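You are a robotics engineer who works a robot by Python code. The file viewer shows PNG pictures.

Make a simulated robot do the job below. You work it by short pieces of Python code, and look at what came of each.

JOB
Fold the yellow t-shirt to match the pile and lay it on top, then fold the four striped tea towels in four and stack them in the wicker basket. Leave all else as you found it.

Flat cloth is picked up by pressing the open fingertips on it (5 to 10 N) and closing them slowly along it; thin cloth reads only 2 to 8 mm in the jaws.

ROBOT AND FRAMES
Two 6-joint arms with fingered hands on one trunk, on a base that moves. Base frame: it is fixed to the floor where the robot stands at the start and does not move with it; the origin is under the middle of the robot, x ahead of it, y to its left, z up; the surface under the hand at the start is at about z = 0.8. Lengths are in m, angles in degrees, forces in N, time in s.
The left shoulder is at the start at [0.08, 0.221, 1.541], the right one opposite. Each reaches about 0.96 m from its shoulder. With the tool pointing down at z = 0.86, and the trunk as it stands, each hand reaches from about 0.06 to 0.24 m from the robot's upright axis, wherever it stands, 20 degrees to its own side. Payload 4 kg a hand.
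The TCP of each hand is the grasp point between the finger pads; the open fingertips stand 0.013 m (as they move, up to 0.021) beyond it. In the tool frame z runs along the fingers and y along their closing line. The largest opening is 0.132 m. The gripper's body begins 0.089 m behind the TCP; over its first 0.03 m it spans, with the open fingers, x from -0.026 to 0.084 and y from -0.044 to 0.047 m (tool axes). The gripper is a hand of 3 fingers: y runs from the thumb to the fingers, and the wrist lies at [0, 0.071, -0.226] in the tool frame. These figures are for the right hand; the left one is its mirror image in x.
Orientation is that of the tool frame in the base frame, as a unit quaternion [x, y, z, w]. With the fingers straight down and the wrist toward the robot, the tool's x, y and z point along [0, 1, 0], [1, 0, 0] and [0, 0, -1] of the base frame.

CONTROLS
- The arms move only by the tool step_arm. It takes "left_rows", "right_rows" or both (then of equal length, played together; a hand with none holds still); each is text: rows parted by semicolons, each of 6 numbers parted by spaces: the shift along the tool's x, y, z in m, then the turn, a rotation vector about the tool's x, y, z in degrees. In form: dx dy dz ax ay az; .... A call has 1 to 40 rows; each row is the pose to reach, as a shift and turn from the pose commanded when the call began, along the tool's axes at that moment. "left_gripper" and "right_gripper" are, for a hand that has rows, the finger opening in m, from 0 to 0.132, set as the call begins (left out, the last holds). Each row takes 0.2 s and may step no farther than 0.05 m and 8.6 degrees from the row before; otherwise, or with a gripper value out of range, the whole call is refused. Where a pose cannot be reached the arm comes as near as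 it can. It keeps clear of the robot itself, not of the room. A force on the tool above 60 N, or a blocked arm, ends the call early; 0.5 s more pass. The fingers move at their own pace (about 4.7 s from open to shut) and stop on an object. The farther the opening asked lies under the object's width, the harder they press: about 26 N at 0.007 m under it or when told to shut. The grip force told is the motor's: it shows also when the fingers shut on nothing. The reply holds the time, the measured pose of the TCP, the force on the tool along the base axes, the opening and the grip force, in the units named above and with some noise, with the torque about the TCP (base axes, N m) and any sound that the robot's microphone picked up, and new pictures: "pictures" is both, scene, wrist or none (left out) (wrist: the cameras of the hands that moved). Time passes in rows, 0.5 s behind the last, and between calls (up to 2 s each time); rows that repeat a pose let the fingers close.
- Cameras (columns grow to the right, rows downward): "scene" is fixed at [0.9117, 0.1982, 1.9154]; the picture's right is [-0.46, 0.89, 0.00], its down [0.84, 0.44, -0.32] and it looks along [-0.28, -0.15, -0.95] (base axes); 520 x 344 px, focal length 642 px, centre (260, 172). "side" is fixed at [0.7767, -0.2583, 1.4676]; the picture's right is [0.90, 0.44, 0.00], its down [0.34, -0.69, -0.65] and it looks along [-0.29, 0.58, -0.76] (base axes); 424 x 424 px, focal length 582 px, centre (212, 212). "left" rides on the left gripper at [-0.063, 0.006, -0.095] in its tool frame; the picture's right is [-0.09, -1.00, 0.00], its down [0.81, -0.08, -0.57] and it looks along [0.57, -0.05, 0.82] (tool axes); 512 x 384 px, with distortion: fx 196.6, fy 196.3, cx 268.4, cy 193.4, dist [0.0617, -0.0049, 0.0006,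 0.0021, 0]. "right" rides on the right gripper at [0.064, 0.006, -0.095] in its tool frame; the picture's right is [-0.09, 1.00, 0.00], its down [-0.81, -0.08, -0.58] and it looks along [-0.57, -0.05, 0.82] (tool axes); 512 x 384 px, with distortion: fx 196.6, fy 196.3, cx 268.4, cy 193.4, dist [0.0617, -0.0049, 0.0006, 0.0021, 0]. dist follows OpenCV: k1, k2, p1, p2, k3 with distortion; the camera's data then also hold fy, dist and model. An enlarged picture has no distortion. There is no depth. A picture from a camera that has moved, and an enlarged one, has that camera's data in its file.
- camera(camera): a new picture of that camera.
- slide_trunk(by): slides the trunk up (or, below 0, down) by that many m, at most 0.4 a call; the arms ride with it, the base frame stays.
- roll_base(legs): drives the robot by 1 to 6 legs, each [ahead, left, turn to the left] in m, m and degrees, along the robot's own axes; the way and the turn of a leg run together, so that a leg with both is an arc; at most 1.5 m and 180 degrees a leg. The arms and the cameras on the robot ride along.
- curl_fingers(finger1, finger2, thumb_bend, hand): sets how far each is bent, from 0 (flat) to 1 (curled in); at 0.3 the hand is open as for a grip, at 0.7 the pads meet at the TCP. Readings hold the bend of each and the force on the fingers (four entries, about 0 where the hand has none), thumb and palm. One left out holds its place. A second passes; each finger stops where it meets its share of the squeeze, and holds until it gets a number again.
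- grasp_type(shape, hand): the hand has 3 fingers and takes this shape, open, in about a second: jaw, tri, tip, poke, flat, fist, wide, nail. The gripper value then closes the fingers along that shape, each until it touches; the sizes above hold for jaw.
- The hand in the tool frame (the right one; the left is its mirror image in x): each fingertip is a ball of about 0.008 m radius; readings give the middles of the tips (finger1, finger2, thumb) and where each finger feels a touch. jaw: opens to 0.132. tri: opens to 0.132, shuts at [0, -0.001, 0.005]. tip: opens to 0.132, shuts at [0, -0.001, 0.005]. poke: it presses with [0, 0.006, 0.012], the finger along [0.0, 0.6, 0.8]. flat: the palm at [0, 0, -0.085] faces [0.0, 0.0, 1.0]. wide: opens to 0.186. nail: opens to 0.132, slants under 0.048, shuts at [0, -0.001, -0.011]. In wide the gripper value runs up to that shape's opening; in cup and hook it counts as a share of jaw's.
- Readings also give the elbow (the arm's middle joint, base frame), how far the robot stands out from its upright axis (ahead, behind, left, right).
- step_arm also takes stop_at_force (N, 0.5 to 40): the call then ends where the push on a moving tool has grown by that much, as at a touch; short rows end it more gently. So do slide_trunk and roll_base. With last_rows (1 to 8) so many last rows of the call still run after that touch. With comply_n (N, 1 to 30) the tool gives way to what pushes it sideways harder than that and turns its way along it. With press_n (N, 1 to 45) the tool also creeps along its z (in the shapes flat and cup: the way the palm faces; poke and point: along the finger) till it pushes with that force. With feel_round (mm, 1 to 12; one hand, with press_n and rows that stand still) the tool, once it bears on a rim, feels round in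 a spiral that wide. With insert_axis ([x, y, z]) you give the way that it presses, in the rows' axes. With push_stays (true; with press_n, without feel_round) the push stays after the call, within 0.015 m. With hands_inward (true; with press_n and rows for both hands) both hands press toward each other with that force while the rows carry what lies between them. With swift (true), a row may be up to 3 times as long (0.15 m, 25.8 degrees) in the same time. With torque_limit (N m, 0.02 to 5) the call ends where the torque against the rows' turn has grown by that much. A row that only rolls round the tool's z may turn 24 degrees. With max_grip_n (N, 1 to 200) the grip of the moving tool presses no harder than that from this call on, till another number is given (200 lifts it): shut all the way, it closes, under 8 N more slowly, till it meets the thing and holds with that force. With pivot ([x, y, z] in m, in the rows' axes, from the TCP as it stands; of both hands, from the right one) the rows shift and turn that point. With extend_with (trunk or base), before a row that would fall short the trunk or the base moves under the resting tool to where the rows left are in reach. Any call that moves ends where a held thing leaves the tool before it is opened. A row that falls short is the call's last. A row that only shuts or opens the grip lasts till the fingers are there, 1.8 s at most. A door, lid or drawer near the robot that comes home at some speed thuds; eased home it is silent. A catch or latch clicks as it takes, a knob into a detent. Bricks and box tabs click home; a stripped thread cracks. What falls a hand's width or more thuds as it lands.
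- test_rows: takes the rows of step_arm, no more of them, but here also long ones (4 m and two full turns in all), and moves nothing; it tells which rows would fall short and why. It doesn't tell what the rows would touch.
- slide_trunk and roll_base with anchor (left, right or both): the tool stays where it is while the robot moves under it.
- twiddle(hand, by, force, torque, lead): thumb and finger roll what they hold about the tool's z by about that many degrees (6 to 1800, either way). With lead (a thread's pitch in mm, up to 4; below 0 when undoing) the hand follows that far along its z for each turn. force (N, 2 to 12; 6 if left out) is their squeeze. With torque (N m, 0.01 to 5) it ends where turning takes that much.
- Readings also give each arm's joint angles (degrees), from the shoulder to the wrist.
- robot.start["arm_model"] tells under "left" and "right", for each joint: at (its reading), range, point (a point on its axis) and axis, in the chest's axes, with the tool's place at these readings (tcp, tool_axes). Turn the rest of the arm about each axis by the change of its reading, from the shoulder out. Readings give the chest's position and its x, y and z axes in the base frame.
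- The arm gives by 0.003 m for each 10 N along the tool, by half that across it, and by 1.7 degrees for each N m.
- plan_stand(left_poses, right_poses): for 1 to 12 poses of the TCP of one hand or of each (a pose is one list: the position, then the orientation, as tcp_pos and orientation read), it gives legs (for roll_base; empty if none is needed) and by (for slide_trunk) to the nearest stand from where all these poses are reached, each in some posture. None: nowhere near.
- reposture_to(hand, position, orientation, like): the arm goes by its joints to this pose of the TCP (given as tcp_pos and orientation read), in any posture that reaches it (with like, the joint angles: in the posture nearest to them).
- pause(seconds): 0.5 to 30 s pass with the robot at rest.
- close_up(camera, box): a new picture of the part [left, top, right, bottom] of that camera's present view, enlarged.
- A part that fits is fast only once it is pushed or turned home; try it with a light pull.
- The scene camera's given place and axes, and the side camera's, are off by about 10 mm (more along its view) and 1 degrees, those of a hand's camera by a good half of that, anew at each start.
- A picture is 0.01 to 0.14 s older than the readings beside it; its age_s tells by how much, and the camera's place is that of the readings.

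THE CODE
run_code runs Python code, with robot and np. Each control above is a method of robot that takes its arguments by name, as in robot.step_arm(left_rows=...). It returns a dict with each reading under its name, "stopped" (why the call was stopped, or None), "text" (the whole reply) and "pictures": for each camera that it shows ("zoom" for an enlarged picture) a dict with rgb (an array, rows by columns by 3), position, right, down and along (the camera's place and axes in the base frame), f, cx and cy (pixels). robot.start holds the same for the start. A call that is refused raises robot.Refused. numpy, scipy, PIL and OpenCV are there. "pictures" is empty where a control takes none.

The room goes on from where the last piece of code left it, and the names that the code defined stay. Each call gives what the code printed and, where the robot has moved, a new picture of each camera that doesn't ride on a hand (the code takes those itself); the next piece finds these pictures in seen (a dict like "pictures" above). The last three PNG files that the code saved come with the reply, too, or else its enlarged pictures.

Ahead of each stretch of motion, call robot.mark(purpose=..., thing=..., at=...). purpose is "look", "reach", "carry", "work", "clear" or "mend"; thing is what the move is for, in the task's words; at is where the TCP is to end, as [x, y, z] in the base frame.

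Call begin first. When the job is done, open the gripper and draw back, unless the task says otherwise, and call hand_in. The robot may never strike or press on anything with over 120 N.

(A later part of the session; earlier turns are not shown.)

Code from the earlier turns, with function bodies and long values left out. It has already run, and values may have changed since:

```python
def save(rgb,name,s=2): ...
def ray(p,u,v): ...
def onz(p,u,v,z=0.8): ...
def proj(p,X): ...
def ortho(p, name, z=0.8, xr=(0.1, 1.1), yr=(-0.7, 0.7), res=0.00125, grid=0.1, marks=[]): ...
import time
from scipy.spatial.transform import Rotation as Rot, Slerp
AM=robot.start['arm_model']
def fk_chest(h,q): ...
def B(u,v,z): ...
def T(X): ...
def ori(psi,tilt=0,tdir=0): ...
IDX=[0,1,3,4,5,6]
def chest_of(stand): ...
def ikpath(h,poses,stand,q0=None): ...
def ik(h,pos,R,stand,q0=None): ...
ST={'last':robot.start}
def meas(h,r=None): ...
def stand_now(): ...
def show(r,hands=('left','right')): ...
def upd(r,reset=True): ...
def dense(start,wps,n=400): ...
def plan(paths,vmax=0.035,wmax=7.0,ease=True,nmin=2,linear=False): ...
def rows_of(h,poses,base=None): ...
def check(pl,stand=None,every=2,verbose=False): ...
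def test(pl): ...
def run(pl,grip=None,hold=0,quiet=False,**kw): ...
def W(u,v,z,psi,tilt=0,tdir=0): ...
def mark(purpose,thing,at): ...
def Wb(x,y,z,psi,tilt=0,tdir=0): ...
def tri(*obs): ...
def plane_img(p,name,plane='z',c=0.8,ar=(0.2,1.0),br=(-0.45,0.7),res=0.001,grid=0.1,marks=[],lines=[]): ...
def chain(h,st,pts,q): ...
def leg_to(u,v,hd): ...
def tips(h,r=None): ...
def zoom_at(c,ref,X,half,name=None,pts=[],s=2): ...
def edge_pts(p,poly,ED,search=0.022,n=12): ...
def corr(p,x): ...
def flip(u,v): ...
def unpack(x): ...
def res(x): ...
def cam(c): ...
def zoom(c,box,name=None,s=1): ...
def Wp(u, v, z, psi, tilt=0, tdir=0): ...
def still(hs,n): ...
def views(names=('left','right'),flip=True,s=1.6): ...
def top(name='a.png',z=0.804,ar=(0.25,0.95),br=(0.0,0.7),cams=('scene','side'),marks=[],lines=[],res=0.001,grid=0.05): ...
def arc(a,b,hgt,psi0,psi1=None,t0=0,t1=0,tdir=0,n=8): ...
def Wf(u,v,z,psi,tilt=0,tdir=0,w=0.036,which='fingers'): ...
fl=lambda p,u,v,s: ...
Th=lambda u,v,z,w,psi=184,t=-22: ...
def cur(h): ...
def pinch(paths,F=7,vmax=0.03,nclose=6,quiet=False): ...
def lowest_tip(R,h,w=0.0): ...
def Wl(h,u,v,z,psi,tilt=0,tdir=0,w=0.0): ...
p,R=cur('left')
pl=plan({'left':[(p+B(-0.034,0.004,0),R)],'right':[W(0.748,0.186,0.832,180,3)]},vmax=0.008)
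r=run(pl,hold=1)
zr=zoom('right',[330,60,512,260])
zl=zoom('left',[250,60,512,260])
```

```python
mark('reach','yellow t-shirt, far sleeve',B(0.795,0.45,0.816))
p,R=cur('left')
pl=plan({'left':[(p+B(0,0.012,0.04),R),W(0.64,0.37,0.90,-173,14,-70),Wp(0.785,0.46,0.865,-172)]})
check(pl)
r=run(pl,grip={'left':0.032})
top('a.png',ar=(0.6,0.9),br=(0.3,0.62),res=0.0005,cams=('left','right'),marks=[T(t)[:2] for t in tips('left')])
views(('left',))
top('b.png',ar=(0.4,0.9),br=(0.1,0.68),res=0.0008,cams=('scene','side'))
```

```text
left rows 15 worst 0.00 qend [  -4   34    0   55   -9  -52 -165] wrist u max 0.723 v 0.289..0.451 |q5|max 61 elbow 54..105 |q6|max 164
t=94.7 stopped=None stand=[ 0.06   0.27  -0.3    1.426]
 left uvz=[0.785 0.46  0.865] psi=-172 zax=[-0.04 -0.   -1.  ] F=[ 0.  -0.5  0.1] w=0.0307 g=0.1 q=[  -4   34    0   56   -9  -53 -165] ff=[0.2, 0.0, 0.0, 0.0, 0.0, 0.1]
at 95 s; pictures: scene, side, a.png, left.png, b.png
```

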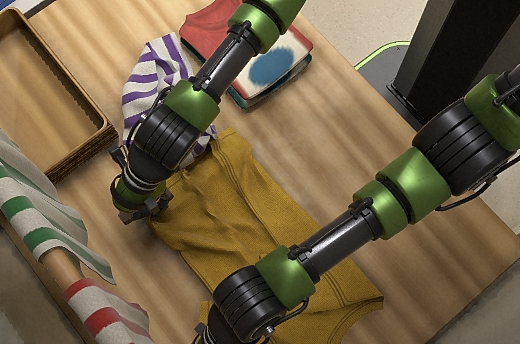

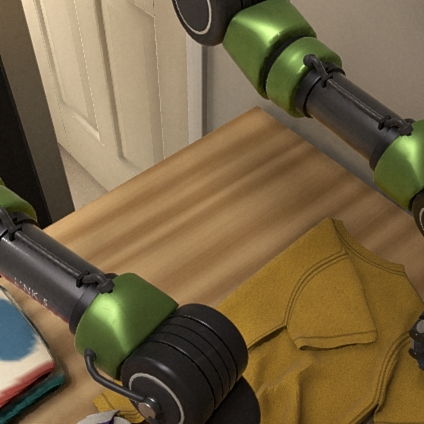

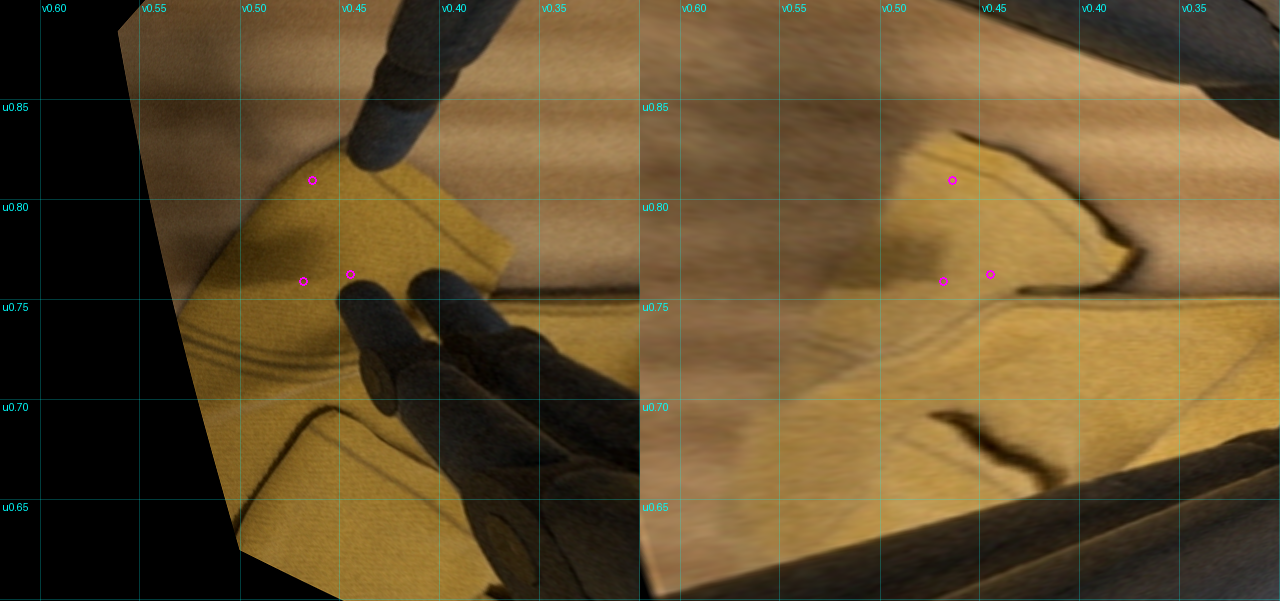

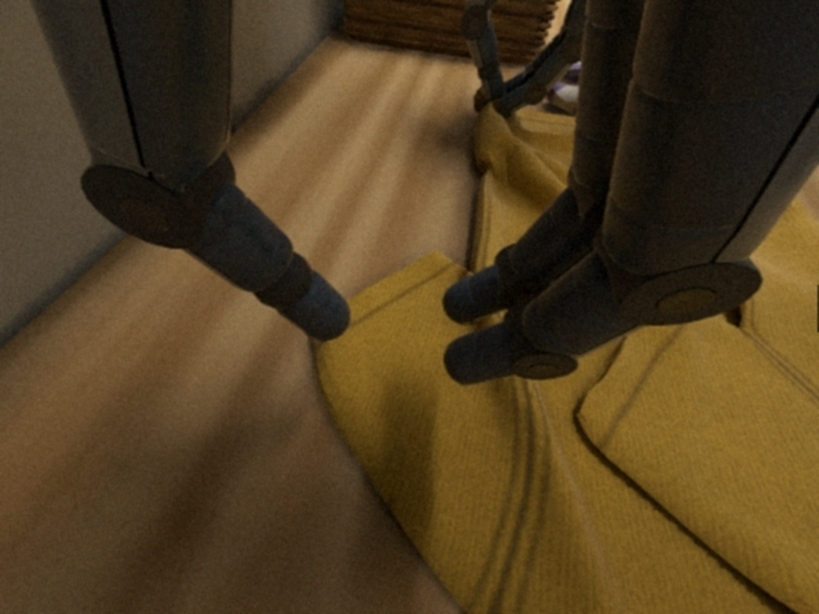

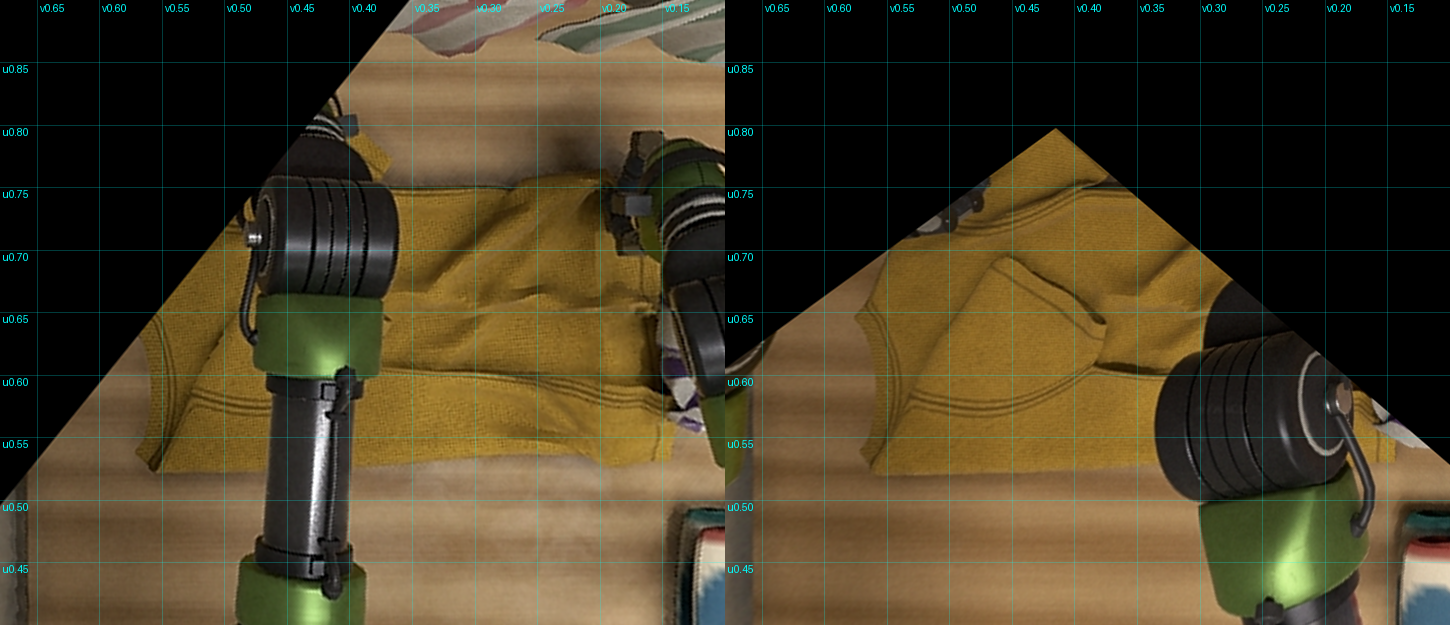

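```python
def press(hs,F=7,n=6):
    r=run(still(hs,n),press_n=F,quiet=True)
    for k in range(3):
        if all(np.linalg.norm(r[h+'_ft_force'])>F*0.6 for h in hs): break
        r=run(still(hs,4),press_n=F,quiet=True)
    show(r,hs); return r
r=run(plan({'left':[Wp(0.798,0.444,0.820,-172)]},vmax=0.02),quiet=True)
r=press(('left',),7,4)
r=run(still(('left',),6),grip={'left':0.0},press_n=7)
views(('left',))
```

```text
t=97.6 stopped=None stand=[ 0.06   0.27  -0.3    1.426]
 left uvz=[0.799 0.443 0.817] psi=-172 zax=[-0.03 -0.01 -1.  ] F=[-0.4  0.   7.2] w=0.0318 g=0.0 q=[  -5   41    0   35  -13  -39 -160] ff=[0.1, 0.0, 0.0, 0.0, 0.0, 0.0]
t=100.6 stopped=None stand=[ 0.06   0.27  -0.3    1.426]
 left uvz=[0.799 0.443 0.816] psi=-172 zax=[-0.03 -0.01 -1.  ] F=[0.4 0.5 6.8] w=0.0000 g=25.8 q=[  -5   41    0   35  -13  -39 -160] ff=[0.1, 0.0, 0.0, 0.0, 0.0, 0.0]
at 101 s; pictures: scene, side, left.png
```

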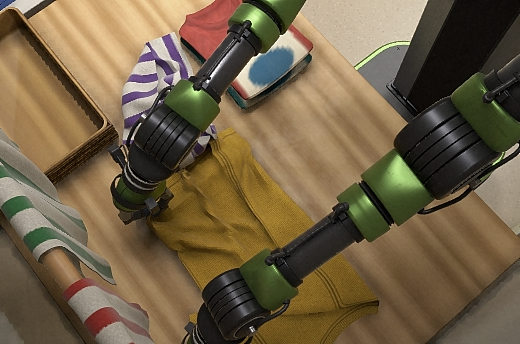

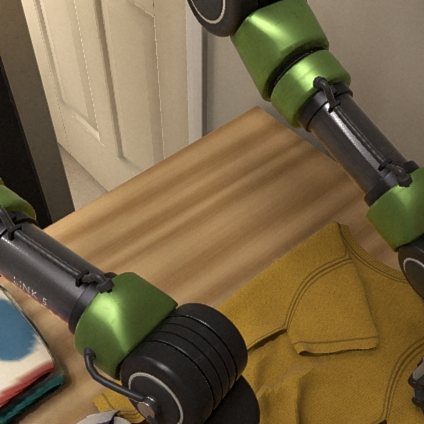

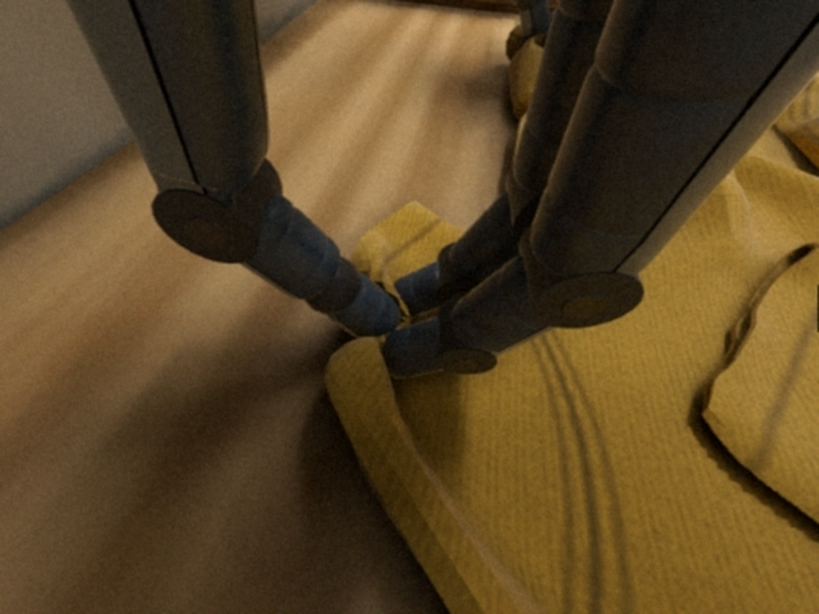

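```python
pl=plan({'left':arc((0.799,0.443,0.816),(0.614,0.462,0.836),0.075,-172,-170,0,28),'right':arc((0.748,0.186,0.831),(0.662,0.182,0.834),0.022,180,180,3,28)},vmax=0.018)
check(pl)
mark('work','yellow t-shirt, far side fold',pl['left'][-1][0])
r=run(pl)
top('a.png',ar=(0.4,0.9),br=(0.1,0.68),res=0.0008,cams=('scene','side'))
views(('left','right'))
```

```text
left rows 17 worst 0.00 qend [  -7  -10    0   99  -29  -27 -143] wrist u max 0.732 v 0.435..0.451 |q5|max 53 elbow 36..102 |q6|max 161
right rows 17 worst 0.00 qend [ -21    1    0   88  -39  -30 -136] wrist u max 0.664 v 0.182..0.186 |q5|max 46 elbow 60..88 |q6|max 159
t=104.6 stopped=None stand=[ 0.06   0.27  -0.3    1.426]
 left uvz=[0.612 0.462 0.835] psi=-169 zax=[ 0.44 -0.   -0.9 ] F=[0.1 1.1 0.2] w=0.0000 g=26.0 q=[  -7  -10    0  100  -28  -27 -144] ff=[0.1, 0.1, 0.0, 0.0, 0.0, 0.0]
 right uvz=[0.662 0.182 0.835] psi=180 zax=[ 0.43  0.   -0.9 ] F=[ 0.2 -0.4 -1. ] w=0.0000 g=25.8 q=[ -21    1    0   88  -39  -31 -136] ff=[0.1, 0.1, 0.1, 0.0, 0.0, 0.0]
at 105 s; pictures: scene, side, a.png, left.png, right.png
```

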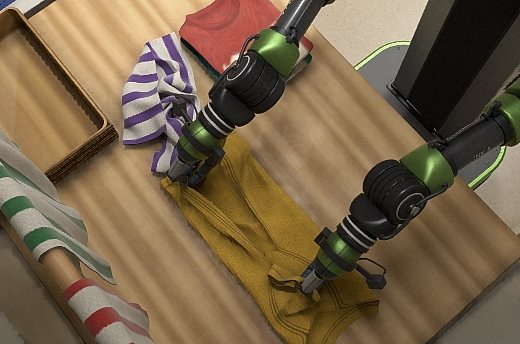

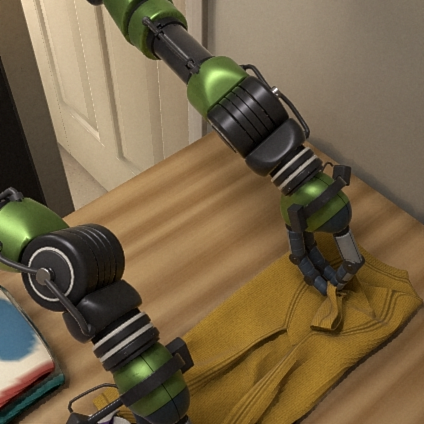

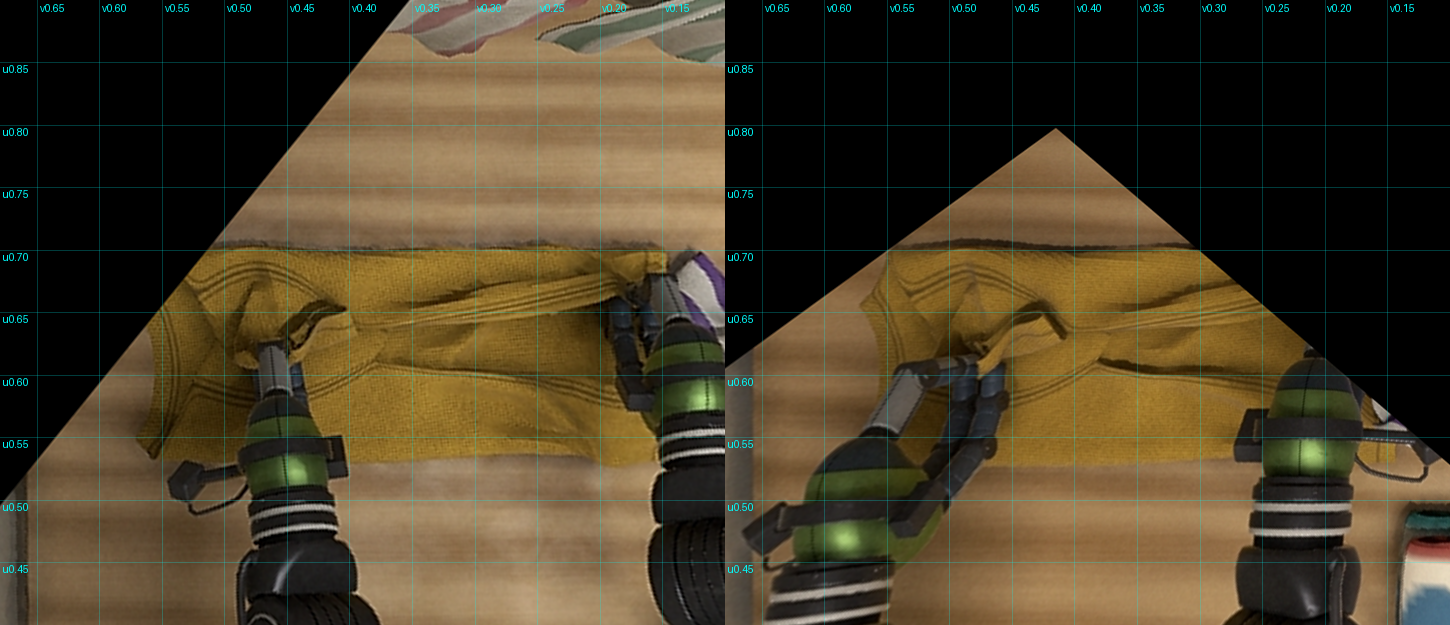

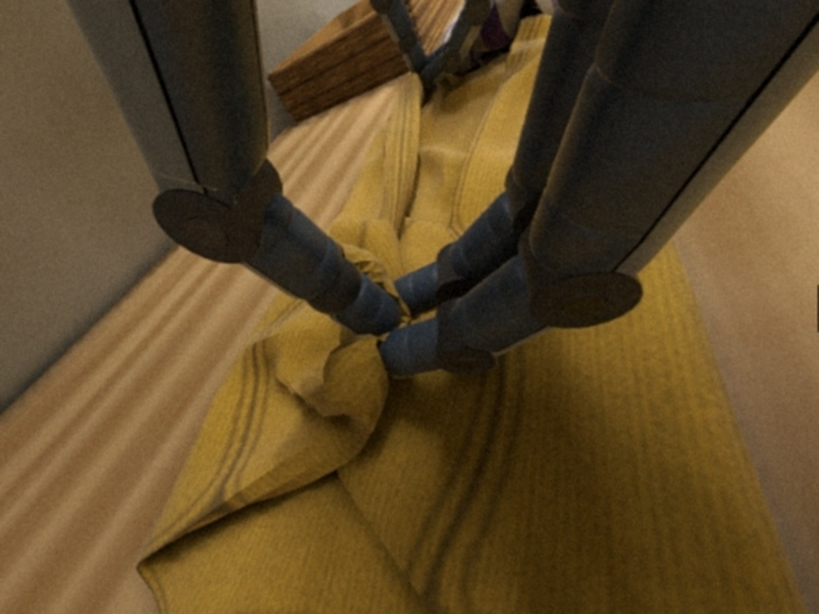

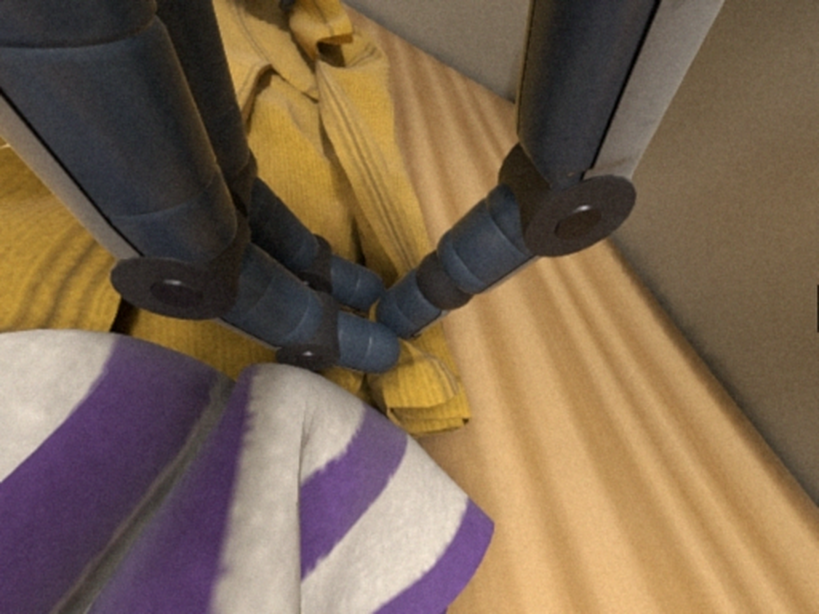

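```python
mark('clear','yellow t-shirt',B(0.62,0.19,0.9))
pl=plan({'left':[W(0.622,0.460,0.838,-170,10)],'right':[W(0.655,0.182,0.838,180,22)]},nmin=6,ease=False)
r=run(pl,grip={'left':0.036,'right':0.024},quiet=True)
TT=lambda u,v,z,t: Wf(u,v,z,-170,t,w=0.036,which='thumb')
pl=plan({'left':[TT(0.672,0.452,0.836,0),TT(0.668,0.45,0.826,-12),TT(0.62,0.45,0.825,-15),TT(0.575,0.452,0.826,-15),TT(0.56,0.46,0.87,-5)],
         'right':[W(0.645,0.183,0.855,180,20),W(0.64,0.185,0.875,180,18),W(0.635,0.188,0.895,180,16),W(0.63,0.19,0.91,180,14),W(0.625,0.19,0.92,180,12)]},vmax=0.015)
check(pl)
r=run(pl)
top('a.png',ar=(0.4,0.9),br=(0.1,0.68),res=0.0008,cams=('scene','side'))
views(('left','right'))
```

```text
left rows 15 worst 0.00 qend [  -8   -5    0  111  -11  -73 -162] wrist u max 0.621 v 0.433..0.445 |q5|max 75 elbow 79..110 |q6|max 162
right rows 15 worst 0.00 qend [ -21    3    0  105  -19  -60 -157] wrist u max 0.509 v 0.183..0.190 |q5|max 59 elbow 90..104 |q6|max 156
t=111.4 stopped=None stand=[ 0.06   0.27  -0.3    1.426]
 left uvz=[0.534 0.456 0.876] psi=-170 zax=[-0.09  0.   -1.  ] F=[-0.7 -0.9  0. ] w=0.0377 g=0.1 q=[  -7   -5    0  111  -11  -73 -162] ff=[0.0, 0.0, 0.0, 0.0, 0.1, 0.0]
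 right uvz=[0.625 0.19  0.921] psi=-180 zax=[ 0.21 -0.   -0.98] F=[-0.4 -0.7 -0.9] w=0.0234 g=0.0 q=[ -22    3    0  105  -19  -60 -157] ff=[0.1, 0.0, 0.1, 0.1, 0.1, 0.1]
at 111 s; pictures: scene, side, a.png, left.png, right.png
```

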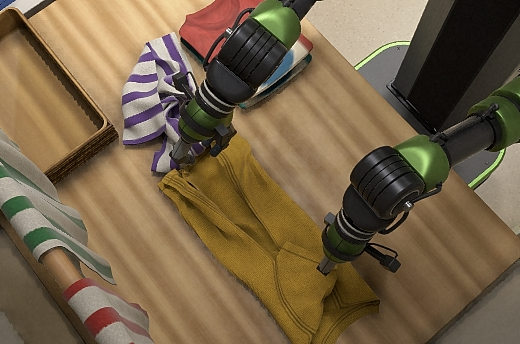

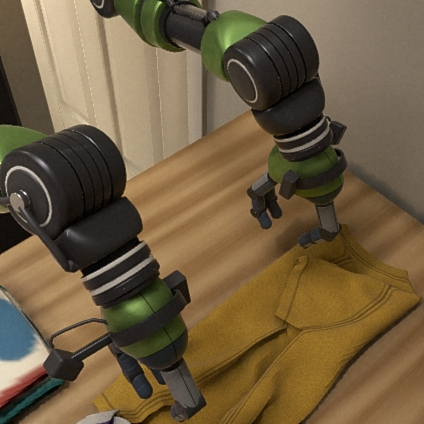

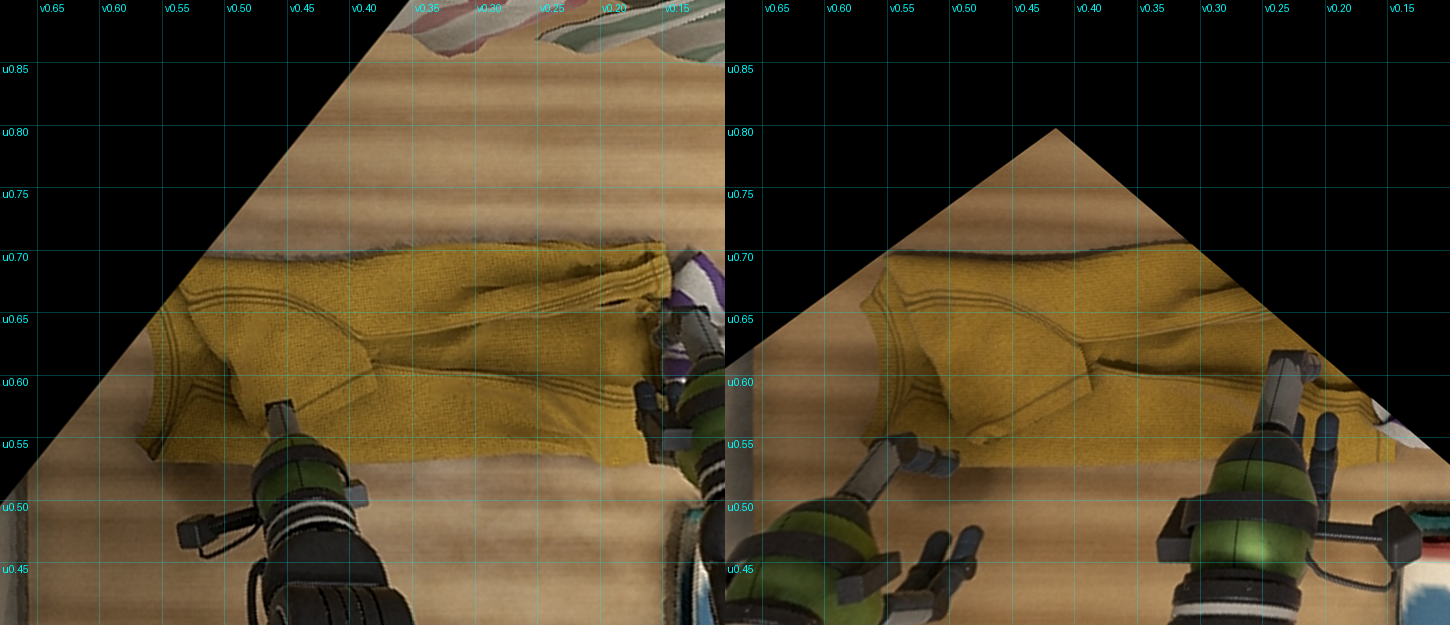

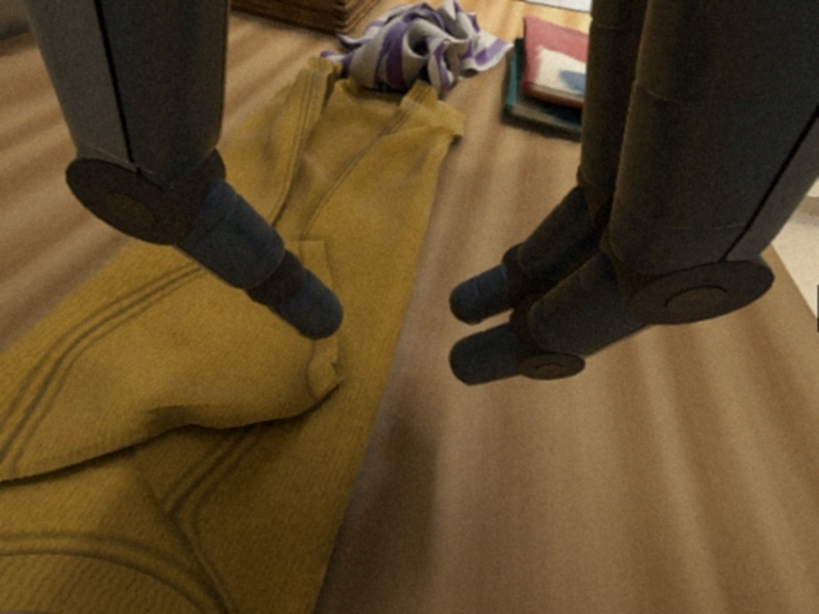

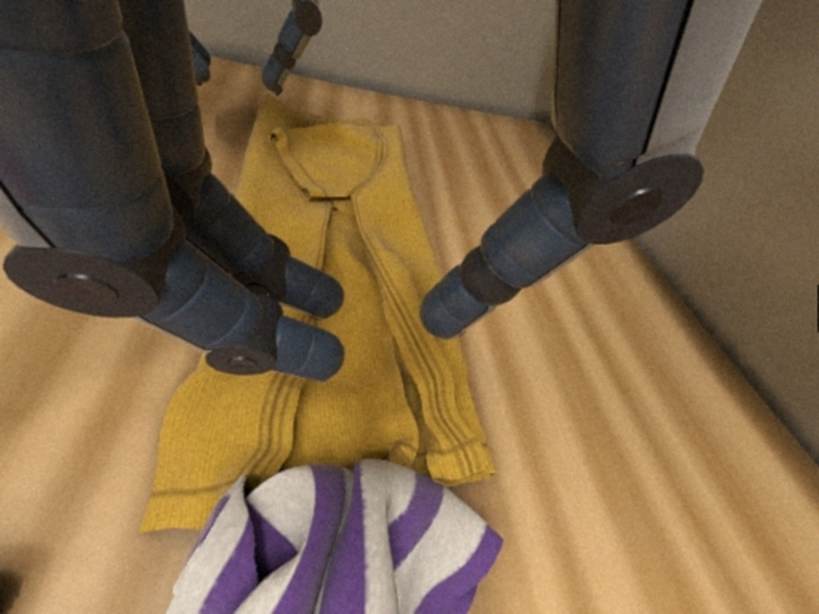

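```python
def rotm(a,t):
    x,y,z=a; c,s=np.cos(t),np.sin(t); C=1-c
    return np.array([[c+x*x*C,x*y*C-z*s,x*z*C+y*s],[y*x*C+z*s,c+y*y*C,y*z*C-x*s],[z*x*C-y*s,z*y*C+x*s,c+z*z*C]])
def sp1(a,p,q):
    p=p-a*(a@p); q=q-a*(a@q); return np.arctan2(a@np.cross(p,q),p@q)
KM={}
for h in ('left','right'):
    m=AM[h]; ax=[np.array(a,float)/max(np.linalg.norm(a),1e-9) for a in m['axis']]; pt=[np.array(p) for p in m['point']]
    Rt=np.array(m['tool_axes']).T; u_,_,vt=np.linalg.svd(Rt); Rt=u_@vt
    KM[h]=dict(ax=ax,pt=pt,Rt=Rt,woff=Rt.T@(pt[5]-np.array(m['tcp'])),at=np.array(m['at']),rng=np.array(m['range']),L1=np.linalg.norm(pt[3]-pt[1]),L2=np.linalg.norm(pt[5]-pt[3]))
def aik(h,pos,R,stand,branch=-1):
    """returns q, margin (deg, <0 = out of reach), link points in the table frame"""
    k=KM[h]; ax,pt=k['ax'],k['pt']; c,Rc=chest_of(stand)
    p=Rc.T@(pos-c); Rl=Rc.T@R; Wc=p+Rl@k['woff']; s=pt[1]
    d0=sp1(ax[0],pt[5]-s,Wc-s); R1=rotm(ax[0],d0); w=R1.T@(Wc-s); d=np.linalg.norm(w)
    L1,L2=k['L1'],k['L2']; short=d-(L1+L2-0.004)
    cs=np.clip((d*d-L1*L1-L2*L2)/(2*L1*L2),-1,1); e0=sp1(ax[3],pt[3]-s,pt[5]-pt[3]); d3=np.arccos(cs)-e0
    R3=rotm(ax[3],d3); w0=pt[3]-s+R3@(pt[5]-pt[3]); d1=sp1(ax[1],w0,w); R2=R1@rotm(ax[1],d1); R03=R2@R3
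    M=R03.T@Rl@k['Rt'].T; a4,a5,a6=ax[4],ax[5],ax[6]; t=M@a6
    c45=a4@a5; al=(c45*(a5@a6)-a4@t)/(c45**2-1); be=(c45*(a4@t)-a5@a6)/(c45**2-1); cr=np.cross(a4,a5)
    g=np.sqrt(max(0,(1-al*al-be*be-2*al*be*c45)/(cr@cr))); best=None
    for sg in (1,-1):
        z=al*a4+be*a5+sg*g*cr; d5=sp1(a5,a6,z); d4=sp1(a4,z,t)
        q5=(k['at'][5]+np.degrees(d5)+180)%360-180
        if best is None or q5*branch>0:
            M6=(rotm(a4,d4)@rotm(a5,d5)).T@M; best=(d4,d5,sp1(a6,a5,M6@a5))
    q=(k['at']+np.degrees([d0,d1,0,d3,*best])+180)%360-180
    mg=min(np.min((q-k['rng'][:,0])[IDX]),np.min((k['rng'][:,1]-q)[IDX]),q[3]-18)
    if short>0: mg=min(mg,-short*300)
    el=s+R2@(pt[3]-s); f0=el+R03@(pt[4]-pt[3])
    sx=-1 if h=='left' else 1
    P_=[s,el,f0,Wc,p+Rl@np.array([0,0.005,-0.135]),p+Rl@np.array([0,0,-0.10]),p+Rl@np.array([0.072*sx,0.006,-0.102]),p+Rl@np.array([0,0.05,-0.035]),p+Rl@np.array([0,-0.05,-0.035]),p]
    return q,mg,T(np.array(P_)@Rc.T+c)
CAPS=[(0,1,0.055),(1,2,0.058),(2,3,0.05),(3,3,0.066),(3,4,0.042),(5,5,0.046),(6,6,0.02),(5,7,0.02),(5,8,0.014),(7,9,0.016),(8,9,0.012)]
def spheres(Pp):
    o=[]
    for a,b,r_ in CAPS:
        for t in (np.linspace(0,1,max(2,int(np.linalg.norm(Pp[a]-Pp[b])/0.03)+1)) if a!=b else [0]): o.append(np.r_[Pp[a]+(Pp[b]-Pp[a])*t,r_])
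    return np.array(o)
def evalp(poses,stand):
    """poses {hand:(p,R)} -> joint margin, arm-arm gap, gap to walls"""
    mg=99;S_=[];Q={}
    for h,(p,R) in poses.items():
        q,m_,Pp=aik(h,p,R,stand); mg=min(mg,m_); S_.append(spheres(Pp)); Q[h]=q
    gap=9
    if len(S_)==2: gap=(np.linalg.norm(S_[0][:,None,:3]-S_[1][None,:,:3],axis=-1)-S_[0][:,None,3]-S_[1][None,:,3]).min()
    A=np.vstack(S_); wall=min((0.66-A[:,1]-A[:,3]).min(),(0.962-A[:,0]-A[:,3]).min())
    return mg,gap,wall,Q
st=stand_now()
for h in ('left','right'): print(np.round(aik(h,*meas(h),st)[0]),ST['last'][h+'_joint angles'])
def ori2(psi,tu=0,tv=0):
    t=np.hypot(tu,tv); return ori(psi,t,np.degrees(np.arctan2(tv,tu)))
def W2(u,v,z,psi,tu=0,tv=0): return (B(u,v,z),ori2(psi,tu,tv))
import itertools
res_=[]
for su,sv,hd,zc,pL,pR,spl in itertools.product((0.04,0.1,0.16),(0.12,0.2,0.28),(0,20,35,50),(1.43,1.52),(-90,-110,-130),(-70,-90,-110),(8,14)):
    st=(su,sv,hd,zc); sc=[]
    for v,z,tv in ((0.535,0.816,0),(0.36,0.96,5),(0.18,0.84,10)):
        m_,g,wl,_=evalp({'left':W2(0.552,v,z,pL,spl,tv),'right':W2(0.678,v,z,pR,-spl,tv)},st); sc.append((m_,g,wl))
        if m_<0: break
    sc=np.min(sc,0)
    if sc[0]>0: res_.append((min(sc[0]/400,sc[1],sc[2]),st,pL,pR,spl,np.round(sc,3)))
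res_.sort(key=lambda x:-x[0]); print(len(res_))
for x in res_[:15]: print(x)
```

```text
[  -8.   -5.    0.  111.  -11.  -73. -162.] [-7.3, -4.8, 0.0, 111.0, -11.2, -72.8, -162.5]
[ -21.    3.    0.  105.  -19.  -60. -157.] [-21.5, 3.4, 0.0, 105.3, -19.3, -60.1, -156.9]
136
(np.float64(-0.03982630321312935), (0.16, 0.2, 50, 1.52), -130, -70, 14, array([ 5.295, -0.04 ,  0.063]))
(np.float64(-0.04794851810158828), (0.16, 0.12, 35, 1.43), -130, -110, 14, array([ 7.31 , -0.048,  0.063]))
(np.float64(-0.04801723471926396), (0.16, 0.12, 35, 1.43), -130, -110, 8, array([14.026, -0.048,  0.063]))
(np.float64(-0.05048034147134422), (0.16, 0.12, 35, 1.43), -130, -90, 8, array([ 9.845, -0.05 ,  0.061]))
(np.float64(-0.05119563780978039), (0.16, 0.2, 50, 1.52), -130, -90, 14, array([14.078, -0.051,  0.061]))
(np.float64(-0.060745483119603615), (0.16, 0.12, 35, 1.43), -110, -90, 8, array([ 9.845, -0.061,  0.061]))
(np.float64(-0.06154287214853908), (0.16, 0.12, 50, 1.52), -130, -110, 8, array([13.489, -0.062,  0.063]))
(np.float64(-0.06279910290850005), (0.16, 0.2, 50, 1.52), -130, -110, 14, array([14.078, -0.063,  0.063]))
(np.float64(-0.06346421907867675), (0.16, 0.12, 35, 1.43), -110, -110, 8, array([14.026, -0.063,  0.064]))
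(np.float64(-0.0648531723392862), (0.16, 0.12, 35, 1.43), -110, -110, 14, array([ 7.31 , -0.065,  0.064]))
(np.float64(-0.06672376191353832), (0.16, 0.12, 35, 1.43), -90, -110, 14, array([ 7.31 , -0.067,  0.061]))
(np.float64(-0.06705885216409119), (0.16, 0.12, 35, 1.43), -90, -90, 8, array([ 5.86 , -0.067,  0.061]))
(np.float64(-0.07069694741929121), (0.16, 0.12, 50, 1.52), -110, -110, 8, array([13.489, -0.071,  0.064]))
(np.float64(-0.07081870926847414), (0.16, 0.2, 20, 1.43), -130, -110, 8, array([17.961, -0.071,  0.063]))
(np.float64(-0.07142196456325603), (0.16, 0.2, 35, 1.52), -130, -110, 8, array([15.529, -0.071,  0.063]))
at 111 s; pictures: none, as the robot has not moved
```

```python
from scipy.optimize import minimize
def orix(psi,side=0,fwd=0):
    """side: lean about the closing line (tool y); fwd: lean about tool x"""
    return ori(psi)@Rot.from_euler('yx',[side,fwd],degrees=True).as_matrix()
def base_ok(st):
    su,sv,hd,zc=st; c,s=np.cos(np.radians(hd)),np.sin(np.radians(hd))
    pts=np.array([[0.29,0.2],[0.29,-0.2],[-0.29,0.2],[-0.29,-0.2],[0.2,0.25],[-0.2,0.25],[0.2,-0.25],[-0.2,-0.25]])
    vv=sv+pts[:,0]*s+pts[:,1]*c
    mast=np.array([[-0.08,0.16],[-0.08,-0.16],[-0.27,0.16],[-0.27,-0.16]]); uu=su+mast[:,0]*c-mast[:,1]*s
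    return min(0.56-vv.max(),0.24-uu.max())
def score(x,near):
    st=(x[0],x[1],x[2],x[3]); far='right' if near=='left' else 'left'; sc=[base_ok(st)+0.02]
    for v,z in ((0.535,0.816),(0.36,0.95),(0.18,0.84)):
        m_,g,wl,_=evalp({near:(B(0.552,v,z),orix(x[4],x[6])),far:(B(0.678,v,z),orix(x[5],x[7]))},st); sc+=[m_/400,g,wl]
    return min(sc)
rng=np.random.default_rng(0); lo=np.array([-0.05,-0.1,-50,1.36,-180,-180,-18,-18]); hi=np.array([0.22,0.32,70,1.58,180,180,18,18])
t0=time.time(); out=[]
for near in ('left','right'):
    X=lo+(hi-lo)*rng.random((2500,8)); sc=np.array([score(x,near) for x in X])
    for i in np.argsort(-sc)[:7]:
        x=X[i]; b=sc[i]
        for it in range(350):
            y=np.clip(x+(hi-lo)*rng.normal(size=8)*0.06*(1-it/380)*(rng.random(8)<0.5),lo-[0,0,0,0,40,40,0,0],hi+[0,0,0,0,40,40,0,0]); s_=score(y,near)
            if s_>b: x,b=y,s_
        out.append((round(b,3),near,np.round(x,2)))
        if time.time()-t0>100: break
for o in sorted(out,key=lambda o:-o[0]): print(o)
print(time.time()-t0)
```

```text
(np.float64(0.037), 'left', array([  0.18,   0.12,  30.67,   1.36, 136.67, -98.95,  -9.56, -17.57]))
(np.float64(0.031), 'left', array([   0.21,    0.09,   31.58,    1.37, -129.99, -159.32,   18.  ,   -9.78]))
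(np.float64(0.029), 'left', array([  0.08,   0.13,  40.95,   1.42, 139.73, -63.2 ,  -5.56,   7.13]))
(np.float64(0.029), 'left', array([   0.14,    0.19,   14.82,    1.37, -143.06,  -91.96,   17.47,   -4.55]))
(np.float64(0.023), 'left', array([  0.18,   0.25,   0.06,   1.4 , 175.56, -89.93,   5.92,  -1.74]))
(np.float64(0.022), 'left', array([   0.15,    0.19,   18.75,    1.44,  187.35, -114.92,    7.18,   -6.81]))
(np.float64(0.02), 'left', array([   0.17,    0.14,   45.95,    1.53, -157.05,  -86.54,   14.26,    3.59]))
(np.float64(0.017), 'right', array([  0.09,   0.28,   4.12,   1.47, -42.39, 123.8 ,  17.95,  -7.49]))
(np.float64(0.014), 'right', array([   0.04,    0.29,    2.24,    1.46, -131.04,  139.32,  -15.45,   -0.56]))
(np.float64(0.014), 'right', array([  0.15,   0.3 ,  -2.78,   1.45, -43.68, 119.03,  17.56,  -8.73]))
(np.float64(0.013), 'right', array([   0.04,    0.3 ,   -3.12,    1.4 , -132.26,  133.48,  -15.44,   -1.96]))
(np.float64(0.011), 'right', array([   0.01,    0.23,   10.29,    1.37, -123.85,  148.66,  -16.35,    3.21]))
(np.float64(0.009), 'right', array([   0.21,    0.13,   35.91,    1.52, -128.64,  154.71,  -18.  ,    5.49]))
(np.float64(0.002), 'right', array([   0.22,    0.21,   23.71,    1.47, -105.24,   78.09,  -10.59,   14.88]))
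39.32785248756409
at 111 s; pictures: none, as the robot has not moved
```

```python
def best_pair(st,pn,pf,bl,br,sl=(-14,14),fw=(0,0),n=160,seed=0,q6sign=None,x0=None):
    """left at pn, right at pf; optimise psi and leans inside bounds"""
    rg=np.random.default_rng(seed)
    lo=np.array([bl[0],br[0],sl[0],sl[0],fw[0],fw[0]],float); hi=np.array([bl[1],br[1],sl[1],sl[1],fw[1],fw[1]],float)
    def f(x):
        m_,g,wl,Q=evalp({'left':(B(*pn),orix(x[0],x[2],x[4])),'right':(B(*pf),orix(x[1],x[3],x[5]))},st)
        s=min(m_/400,g,wl)
        if Q['left'][6]>0 or (q6sign and Q['right'][6]*q6sign<0): s-=1
        return s
    X=lo+(hi-lo)*rg.random((25,6))
    if x0 is not None: X[0]=x0
    sc=[f(x) for x in X]; x=X[np.argmax(sc)]; b=max(sc)
    for it in range(n):
        y=np.clip(x+(hi-lo)*rg.normal(size=6)*0.25*(1-it/(n*1.05))*(rg.random(6)<0.5),lo,hi); s=f(y)
        if s>b: x,b=y,s
    return round(b,3),np.round(x).astype(int)
t0=time.time()
for st in [(0.12,0.27,0,1.42),(0.16,0.24,0,1.42),(0.16,0.2,15,1.42),(0.14,0.16,30,1.42),(0.18,0.14,30,1.42),(0.16,0.14,45,1.45),(0.16,0.14,45,1.52),(0.16,0.1,55,1.48)]:
    print(st,round(base_ok(st),3))
    for nm,br,sg in (('keep',(190,260),-1),('flip',(-130,-50),1)):
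        print('   ',nm,[best_pair(st,(0.552,v,z),(0.678,v,z),(-150,-60),br,q6sign=sg,n=60,fw=fw,sl=sl) for v,z,fw,sl in ((0.535,0.816,(0,0),(-14,14)),(0.345,0.816,(0,0),(-14,14)),(0.18,0.84,(-15,15),(-25,25)))])
print(time.time()-t0)
```

```text
(0.12, 0.27, 0, 1.42) 0.04
    keep [(np.float64(-0.0), array([-125,  212,   14,   -5,    0,    0])), (np.float64(-0.081), array([-97, 215,  -5,  14,   0,   0])), (np.float64(-0.955), array([-148,  258,   25,   10,   -1,   13]))]
    flip [(np.float64(0.032), array([-131,  -89,   14,   12,    0,    0])), (np.float64(0.043), array([-146,  -72,   14,    4,    0,    0])), (np.float64(0.05), array([-113,  -67,   24,   25,  -15,   14]))]
(0.16, 0.24, 0, 1.42) 0.07
    keep [(np.float64(0.028), array([-146,  215,   11,   -5,    0,    0])), (np.float64(-0.08), array([-89, 210, -14,   6,   0,   0])), (np.float64(-0.058), array([-145,  205,   -2,   25,  -10,   10]))]
    flip [(np.float64(0.036), array([-113,  -78,   14,   12,    0,    0])), (np.float64(0.072), array([-144, -102,   14,  -13,    0,    0])), (np.float64(0.055), array([-115,  -66,   25,   21,  -15,   11]))]
(0.16, 0.2, 15, 1.42) 0.067
    keep [(np.float64(0.031), array([-139,  223,   14,    1,    0,    0])), (np.float64(0.016), array([-150,  212,   14,    3,    0,    0])), (np.float64(-0.052), array([-121,  208,   -6,   25,   -5,   15]))]
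    flip [(np.float64(0.057), array([-124, -108,   14,   -1,    0,    0])), (np.float64(0.075), array([-139, -107,   14,  -14,    0,    0])), (np.float64(0.056), array([-116,  -72,   25,   13,  -15,    8]))]
(0.14, 0.16, 30, 1.42) 0.082
    keep [(np.float64(0.037), array([-139,  219,   14,   -1,    0,    0])), (np.float64(0.018), array([-150,  212,   14,    3,    0,    0])), (np.float64(-0.032), array([-112,  207,  -25,   25,   -2,   15]))]
    flip [(np.float64(0.061), array([-116, -103,   14,   -3,    0,    0])), (np.float64(0.076), array([-136,  -95,   14,  -14,    0,    0])), (np.float64(0.056), array([-116,  -72,   25,   13,  -15,    8]))]
(0.18, 0.14, 30, 1.42) 0.049
    keep [(np.float64(0.047), array([-131,  219,   14,   -6,    0,    0])), (np.float64(0.031), array([-150,  214,   14,    0,    0,    0])), (np.float64(-0.049), array([-129,  199,   -8,   25,  -15,   15]))]
    flip [(np.float64(0.061), array([-119,  -95,   14,   -4,    0,    0])), (np.float64(0.078), array([-128,  -98,   14,  -14,    0,    0])), (np.float64(0.065), array([-139,  -95,   25,   -2,   -5,   -1]))]
(0.16, 0.14, 45, 1.45) 0.023
    keep [(np.float64(0.047), array([-132,  219,   14,   -6,    0,    0])), (np.float64(0.012), array([-150,  218,   12,    6,    0,    0])), (np.float64(-0.015), array([-111,  190,  -21,   25,   -3,   14]))]
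    flip [(np.float64(0.063), array([-119, -102,   11,   -8,    0,    0])), (np.float64(0.075), array([-141, -102,   14,  -14,    0,    0])), (np.float64(0.055), array([-118,  -66,   25,   24,  -15,   15]))]
(0.16, 0.14, 45, 1.52) 0.023
    keep [(np.float64(0.046), array([-132,  221,   13,   -5,    0,    0])), (np.float64(0.032), array([-150,  214,   14,    0,    0,    0])), (np.float64(-0.022), array([-85, 193,  -8,  25,  -2,  13]))]
    flip [(np.float64(0.053), array([-117, -104,   14,    2,    0,    0])), (np.float64(0.076), array([-136,  -97,   14,  -14,    0,    0])), (np.float64(0.049), array([-132,  -70,   25,   15,   -8,    9]))]
(0.16, 0.1, 55, 1.48) -0.005
    keep [(np.float64(0.046), array([-133,  217,   14,   -7,    0,    0])), (np.float64(0.032), array([-150,  214,   14,    0,    0,    0])), (np.float64(-0.018), array([-97, 193, -15,  25,   0,  12]))]
    flip [(np.float64(0.061), array([-119,  -80,   14,   -4,    0,    0])), (np.float64(0.077), array([-132,  -91,   14,  -14,    0,    0])), (np.float64(0.048), array([-132,  -70,   25,   15,   -8,    8]))]
5.280200719833374
at 111 s; pictures: none, as the robot has not moved
```

```python
for st in [(0.0,0.0,30,1.5),(-0.05,0.0,15,1.5),(-0.05,-0.1,30,1.5),(-0.05,-0.1,30,1.57),(0.0,-0.15,40,1.55),(-0.08,0.05,0,1.5),(-0.1,0.0,15,1.57),(-0.03,-0.05,20,1.57)]:
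    print(st,round(base_ok(st),3),[best_pair(st,(0.342,v,z),(0.465,v,z),(-140,-90),(-120,-70),q6sign=1,n=80,fw=fw,sl=sl) for v,z,fw,sl in ((-0.085,1.07,(-15,15),(-25,25)),(0.115,0.87,(-15,15),(-25,25)))])
st=(0.14,0.16,30,1.42)
print(best_pair(st,(0.552,0.345,1.06),(0.678,0.345,1.06),(-140,-90),(-120,-70),q6sign=1,n=120,fw=(-15,15),sl=(-25,25)))
st=(0.14,0.16,30,1.52)
print(best_pair(st,(0.552,0.345,1.06),(0.678,0.345,1.06),(-140,-90),(-120,-70),q6sign=1,n=120,fw=(-15,15),sl=(-25,25)))
print(best_pair(st,(0.552,0.345,0.816),(0.678,0.345,0.816),(-130,-90),(-120,-70),q6sign=1,n=120))
zoom('side',[250,190,424,364],'a.png',2.2)
```

```text
(0.0, 0.0, 30, 1.5) 0.229 [(np.float64(0.02), array([-138,  -96,   24,    8,   -9,    5])), (np.float64(0.083), array([-133,  -98,   25,  -15,   -2,  -13]))]
(-0.05, 0.0, 15, 1.5) 0.267 [(np.float64(0.047), array([-139,  -96,   25,   12,    5,   15])), (np.float64(0.087), array([-128, -104,   25,  -18,   -8,   -9]))]
(-0.05, -0.1, 30, 1.5) 0.279 [(np.float64(0.052), array([-138, -120,   24,   -9,   -9,    6])), (np.float64(0.091), array([-120,  -91,   25,  -17,    2,    2]))]
(-0.05, -0.1, 30, 1.57) 0.279 [(np.float64(0.07), array([-128, -116,   25,   -9,  -14,    4])), (np.float64(0.091), array([-115, -101,   25,  -15,    6,   15]))]
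(0.0, -0.15, 40, 1.55) 0.198 [(np.float64(0.054), array([-130, -111,   18,  -13,   -4,    1])), (np.float64(0.091), array([-122,  -88,   25,  -20,   15,  -10]))]
(-0.08, 0.05, 0, 1.5) 0.26 [(np.float64(0.041), array([-140, -102,   25,    8,   -8,    7])), (np.float64(0.084), array([-135, -113,   25,  -12,    3,    8]))]
(-0.1, 0.0, 15, 1.57) 0.267 [(np.float64(0.05), array([-117,  -87,   25,   15,  -15,   15])), (np.float64(0.081), array([-110, -112,   24,  -10,  -13,    6]))]
(-0.03, -0.05, 20, 1.57) 0.29 [(np.float64(0.051), array([-121,  -87,   25,   12,  -12,   15])), (np.float64(0.091), array([-115,  -98,   25,  -14,   -4,   10]))]
(np.float64(0.049), array([-115, -102,   23,    4,   15,    4]))
(np.float64(0.074), array([-111,  -85,   25,    3,   11,   14]))
(np.float64(0.078), array([-129,  -96,   14,  -14,    0,    0]))
at 111 s; pictures: a.png
```

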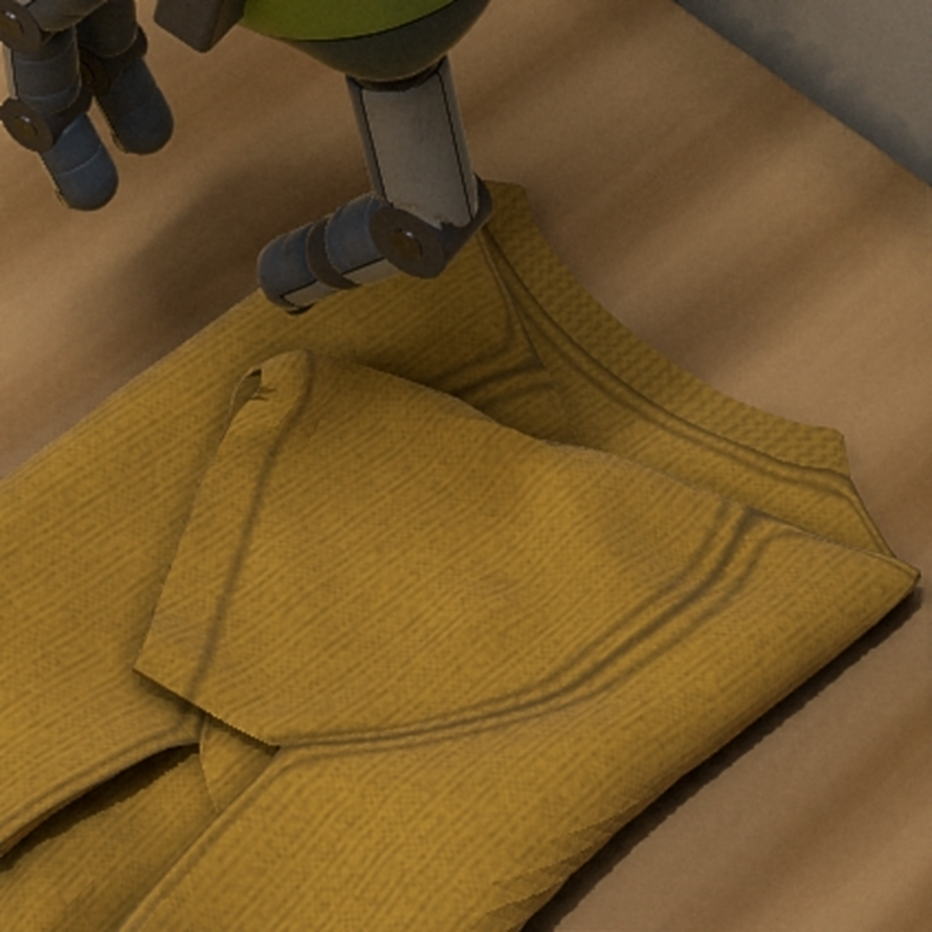

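```python
def quat(R): return [float(x) for x in Rot.from_matrix(R).as_quat()]
def repost(h,pose,branch=-1):
    q,mg,_=aik(h,*pose,stand_now(),branch); print('like',np.round(q),round(mg))
    r=upd(robot.reposture_to(hand=h,position=[float(x) for x in pose[0]],orientation=quat(pose[1]),like=[float(x) for x in q])); show(r,(h,)); return r
mark('reach','yellow t-shirt, shoulders',B(0.675,0.53,0.816))
r=repost('right',(B(0.64,0.18,0.96),orix(-128,-3)))
lg=leg_to(0.14,0.16,30)
r=upd(robot.roll_base(legs=[lg])); show(r)
top('a.png',ar=(0.45,0.78),br=(0.3,0.66),res=0.0005,cams=('side','scene'))
views(('left','right'))
```

```text
like [ -9.  17.   0.  98.  28. -85. 143.] 29
t=117.6 stopped=None stand=[ 0.06   0.27  -0.3    1.426]
 right uvz=[0.64 0.18 0.96] psi=-128 zax=[-0.04  0.03 -1.  ] F=[ 0.6  0.1 -0.5] w=0.0234 g=0.1 q=[ -9  17   0  98  28 -85 143] ff=[0.0, 0.1, 0.0, 0.0, 0.0, 0.0]
t=119.6 stopped=None stand=[ 0.137  0.159 29.5    1.426]
 left uvz=[0.457 0.554 0.876] psi=-140 zax=[-0.08 -0.05 -1.  ] F=[ 1.  -1.   0.2] w=0.0377 g=0.0 q=[  -7   -5    0  111  -11  -73 -162] ff=[0.0, 0.1, 0.0, 0.1, 0.0, 0.1]
 right uvz=[0.686 0.368 0.96 ] psi=-98 zax=[-0.05  0.01 -1.  ] F=[ 0.8  0.4 -0.8] w=0.0234 g=0.0 q=[ -9  17   0  98  28 -85 142] ff=[0.0, 0.0, 0.1, 0.0, 0.1, 0.1]
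at 120 s; pictures: scene, side, a.png, left.png, right.png
```

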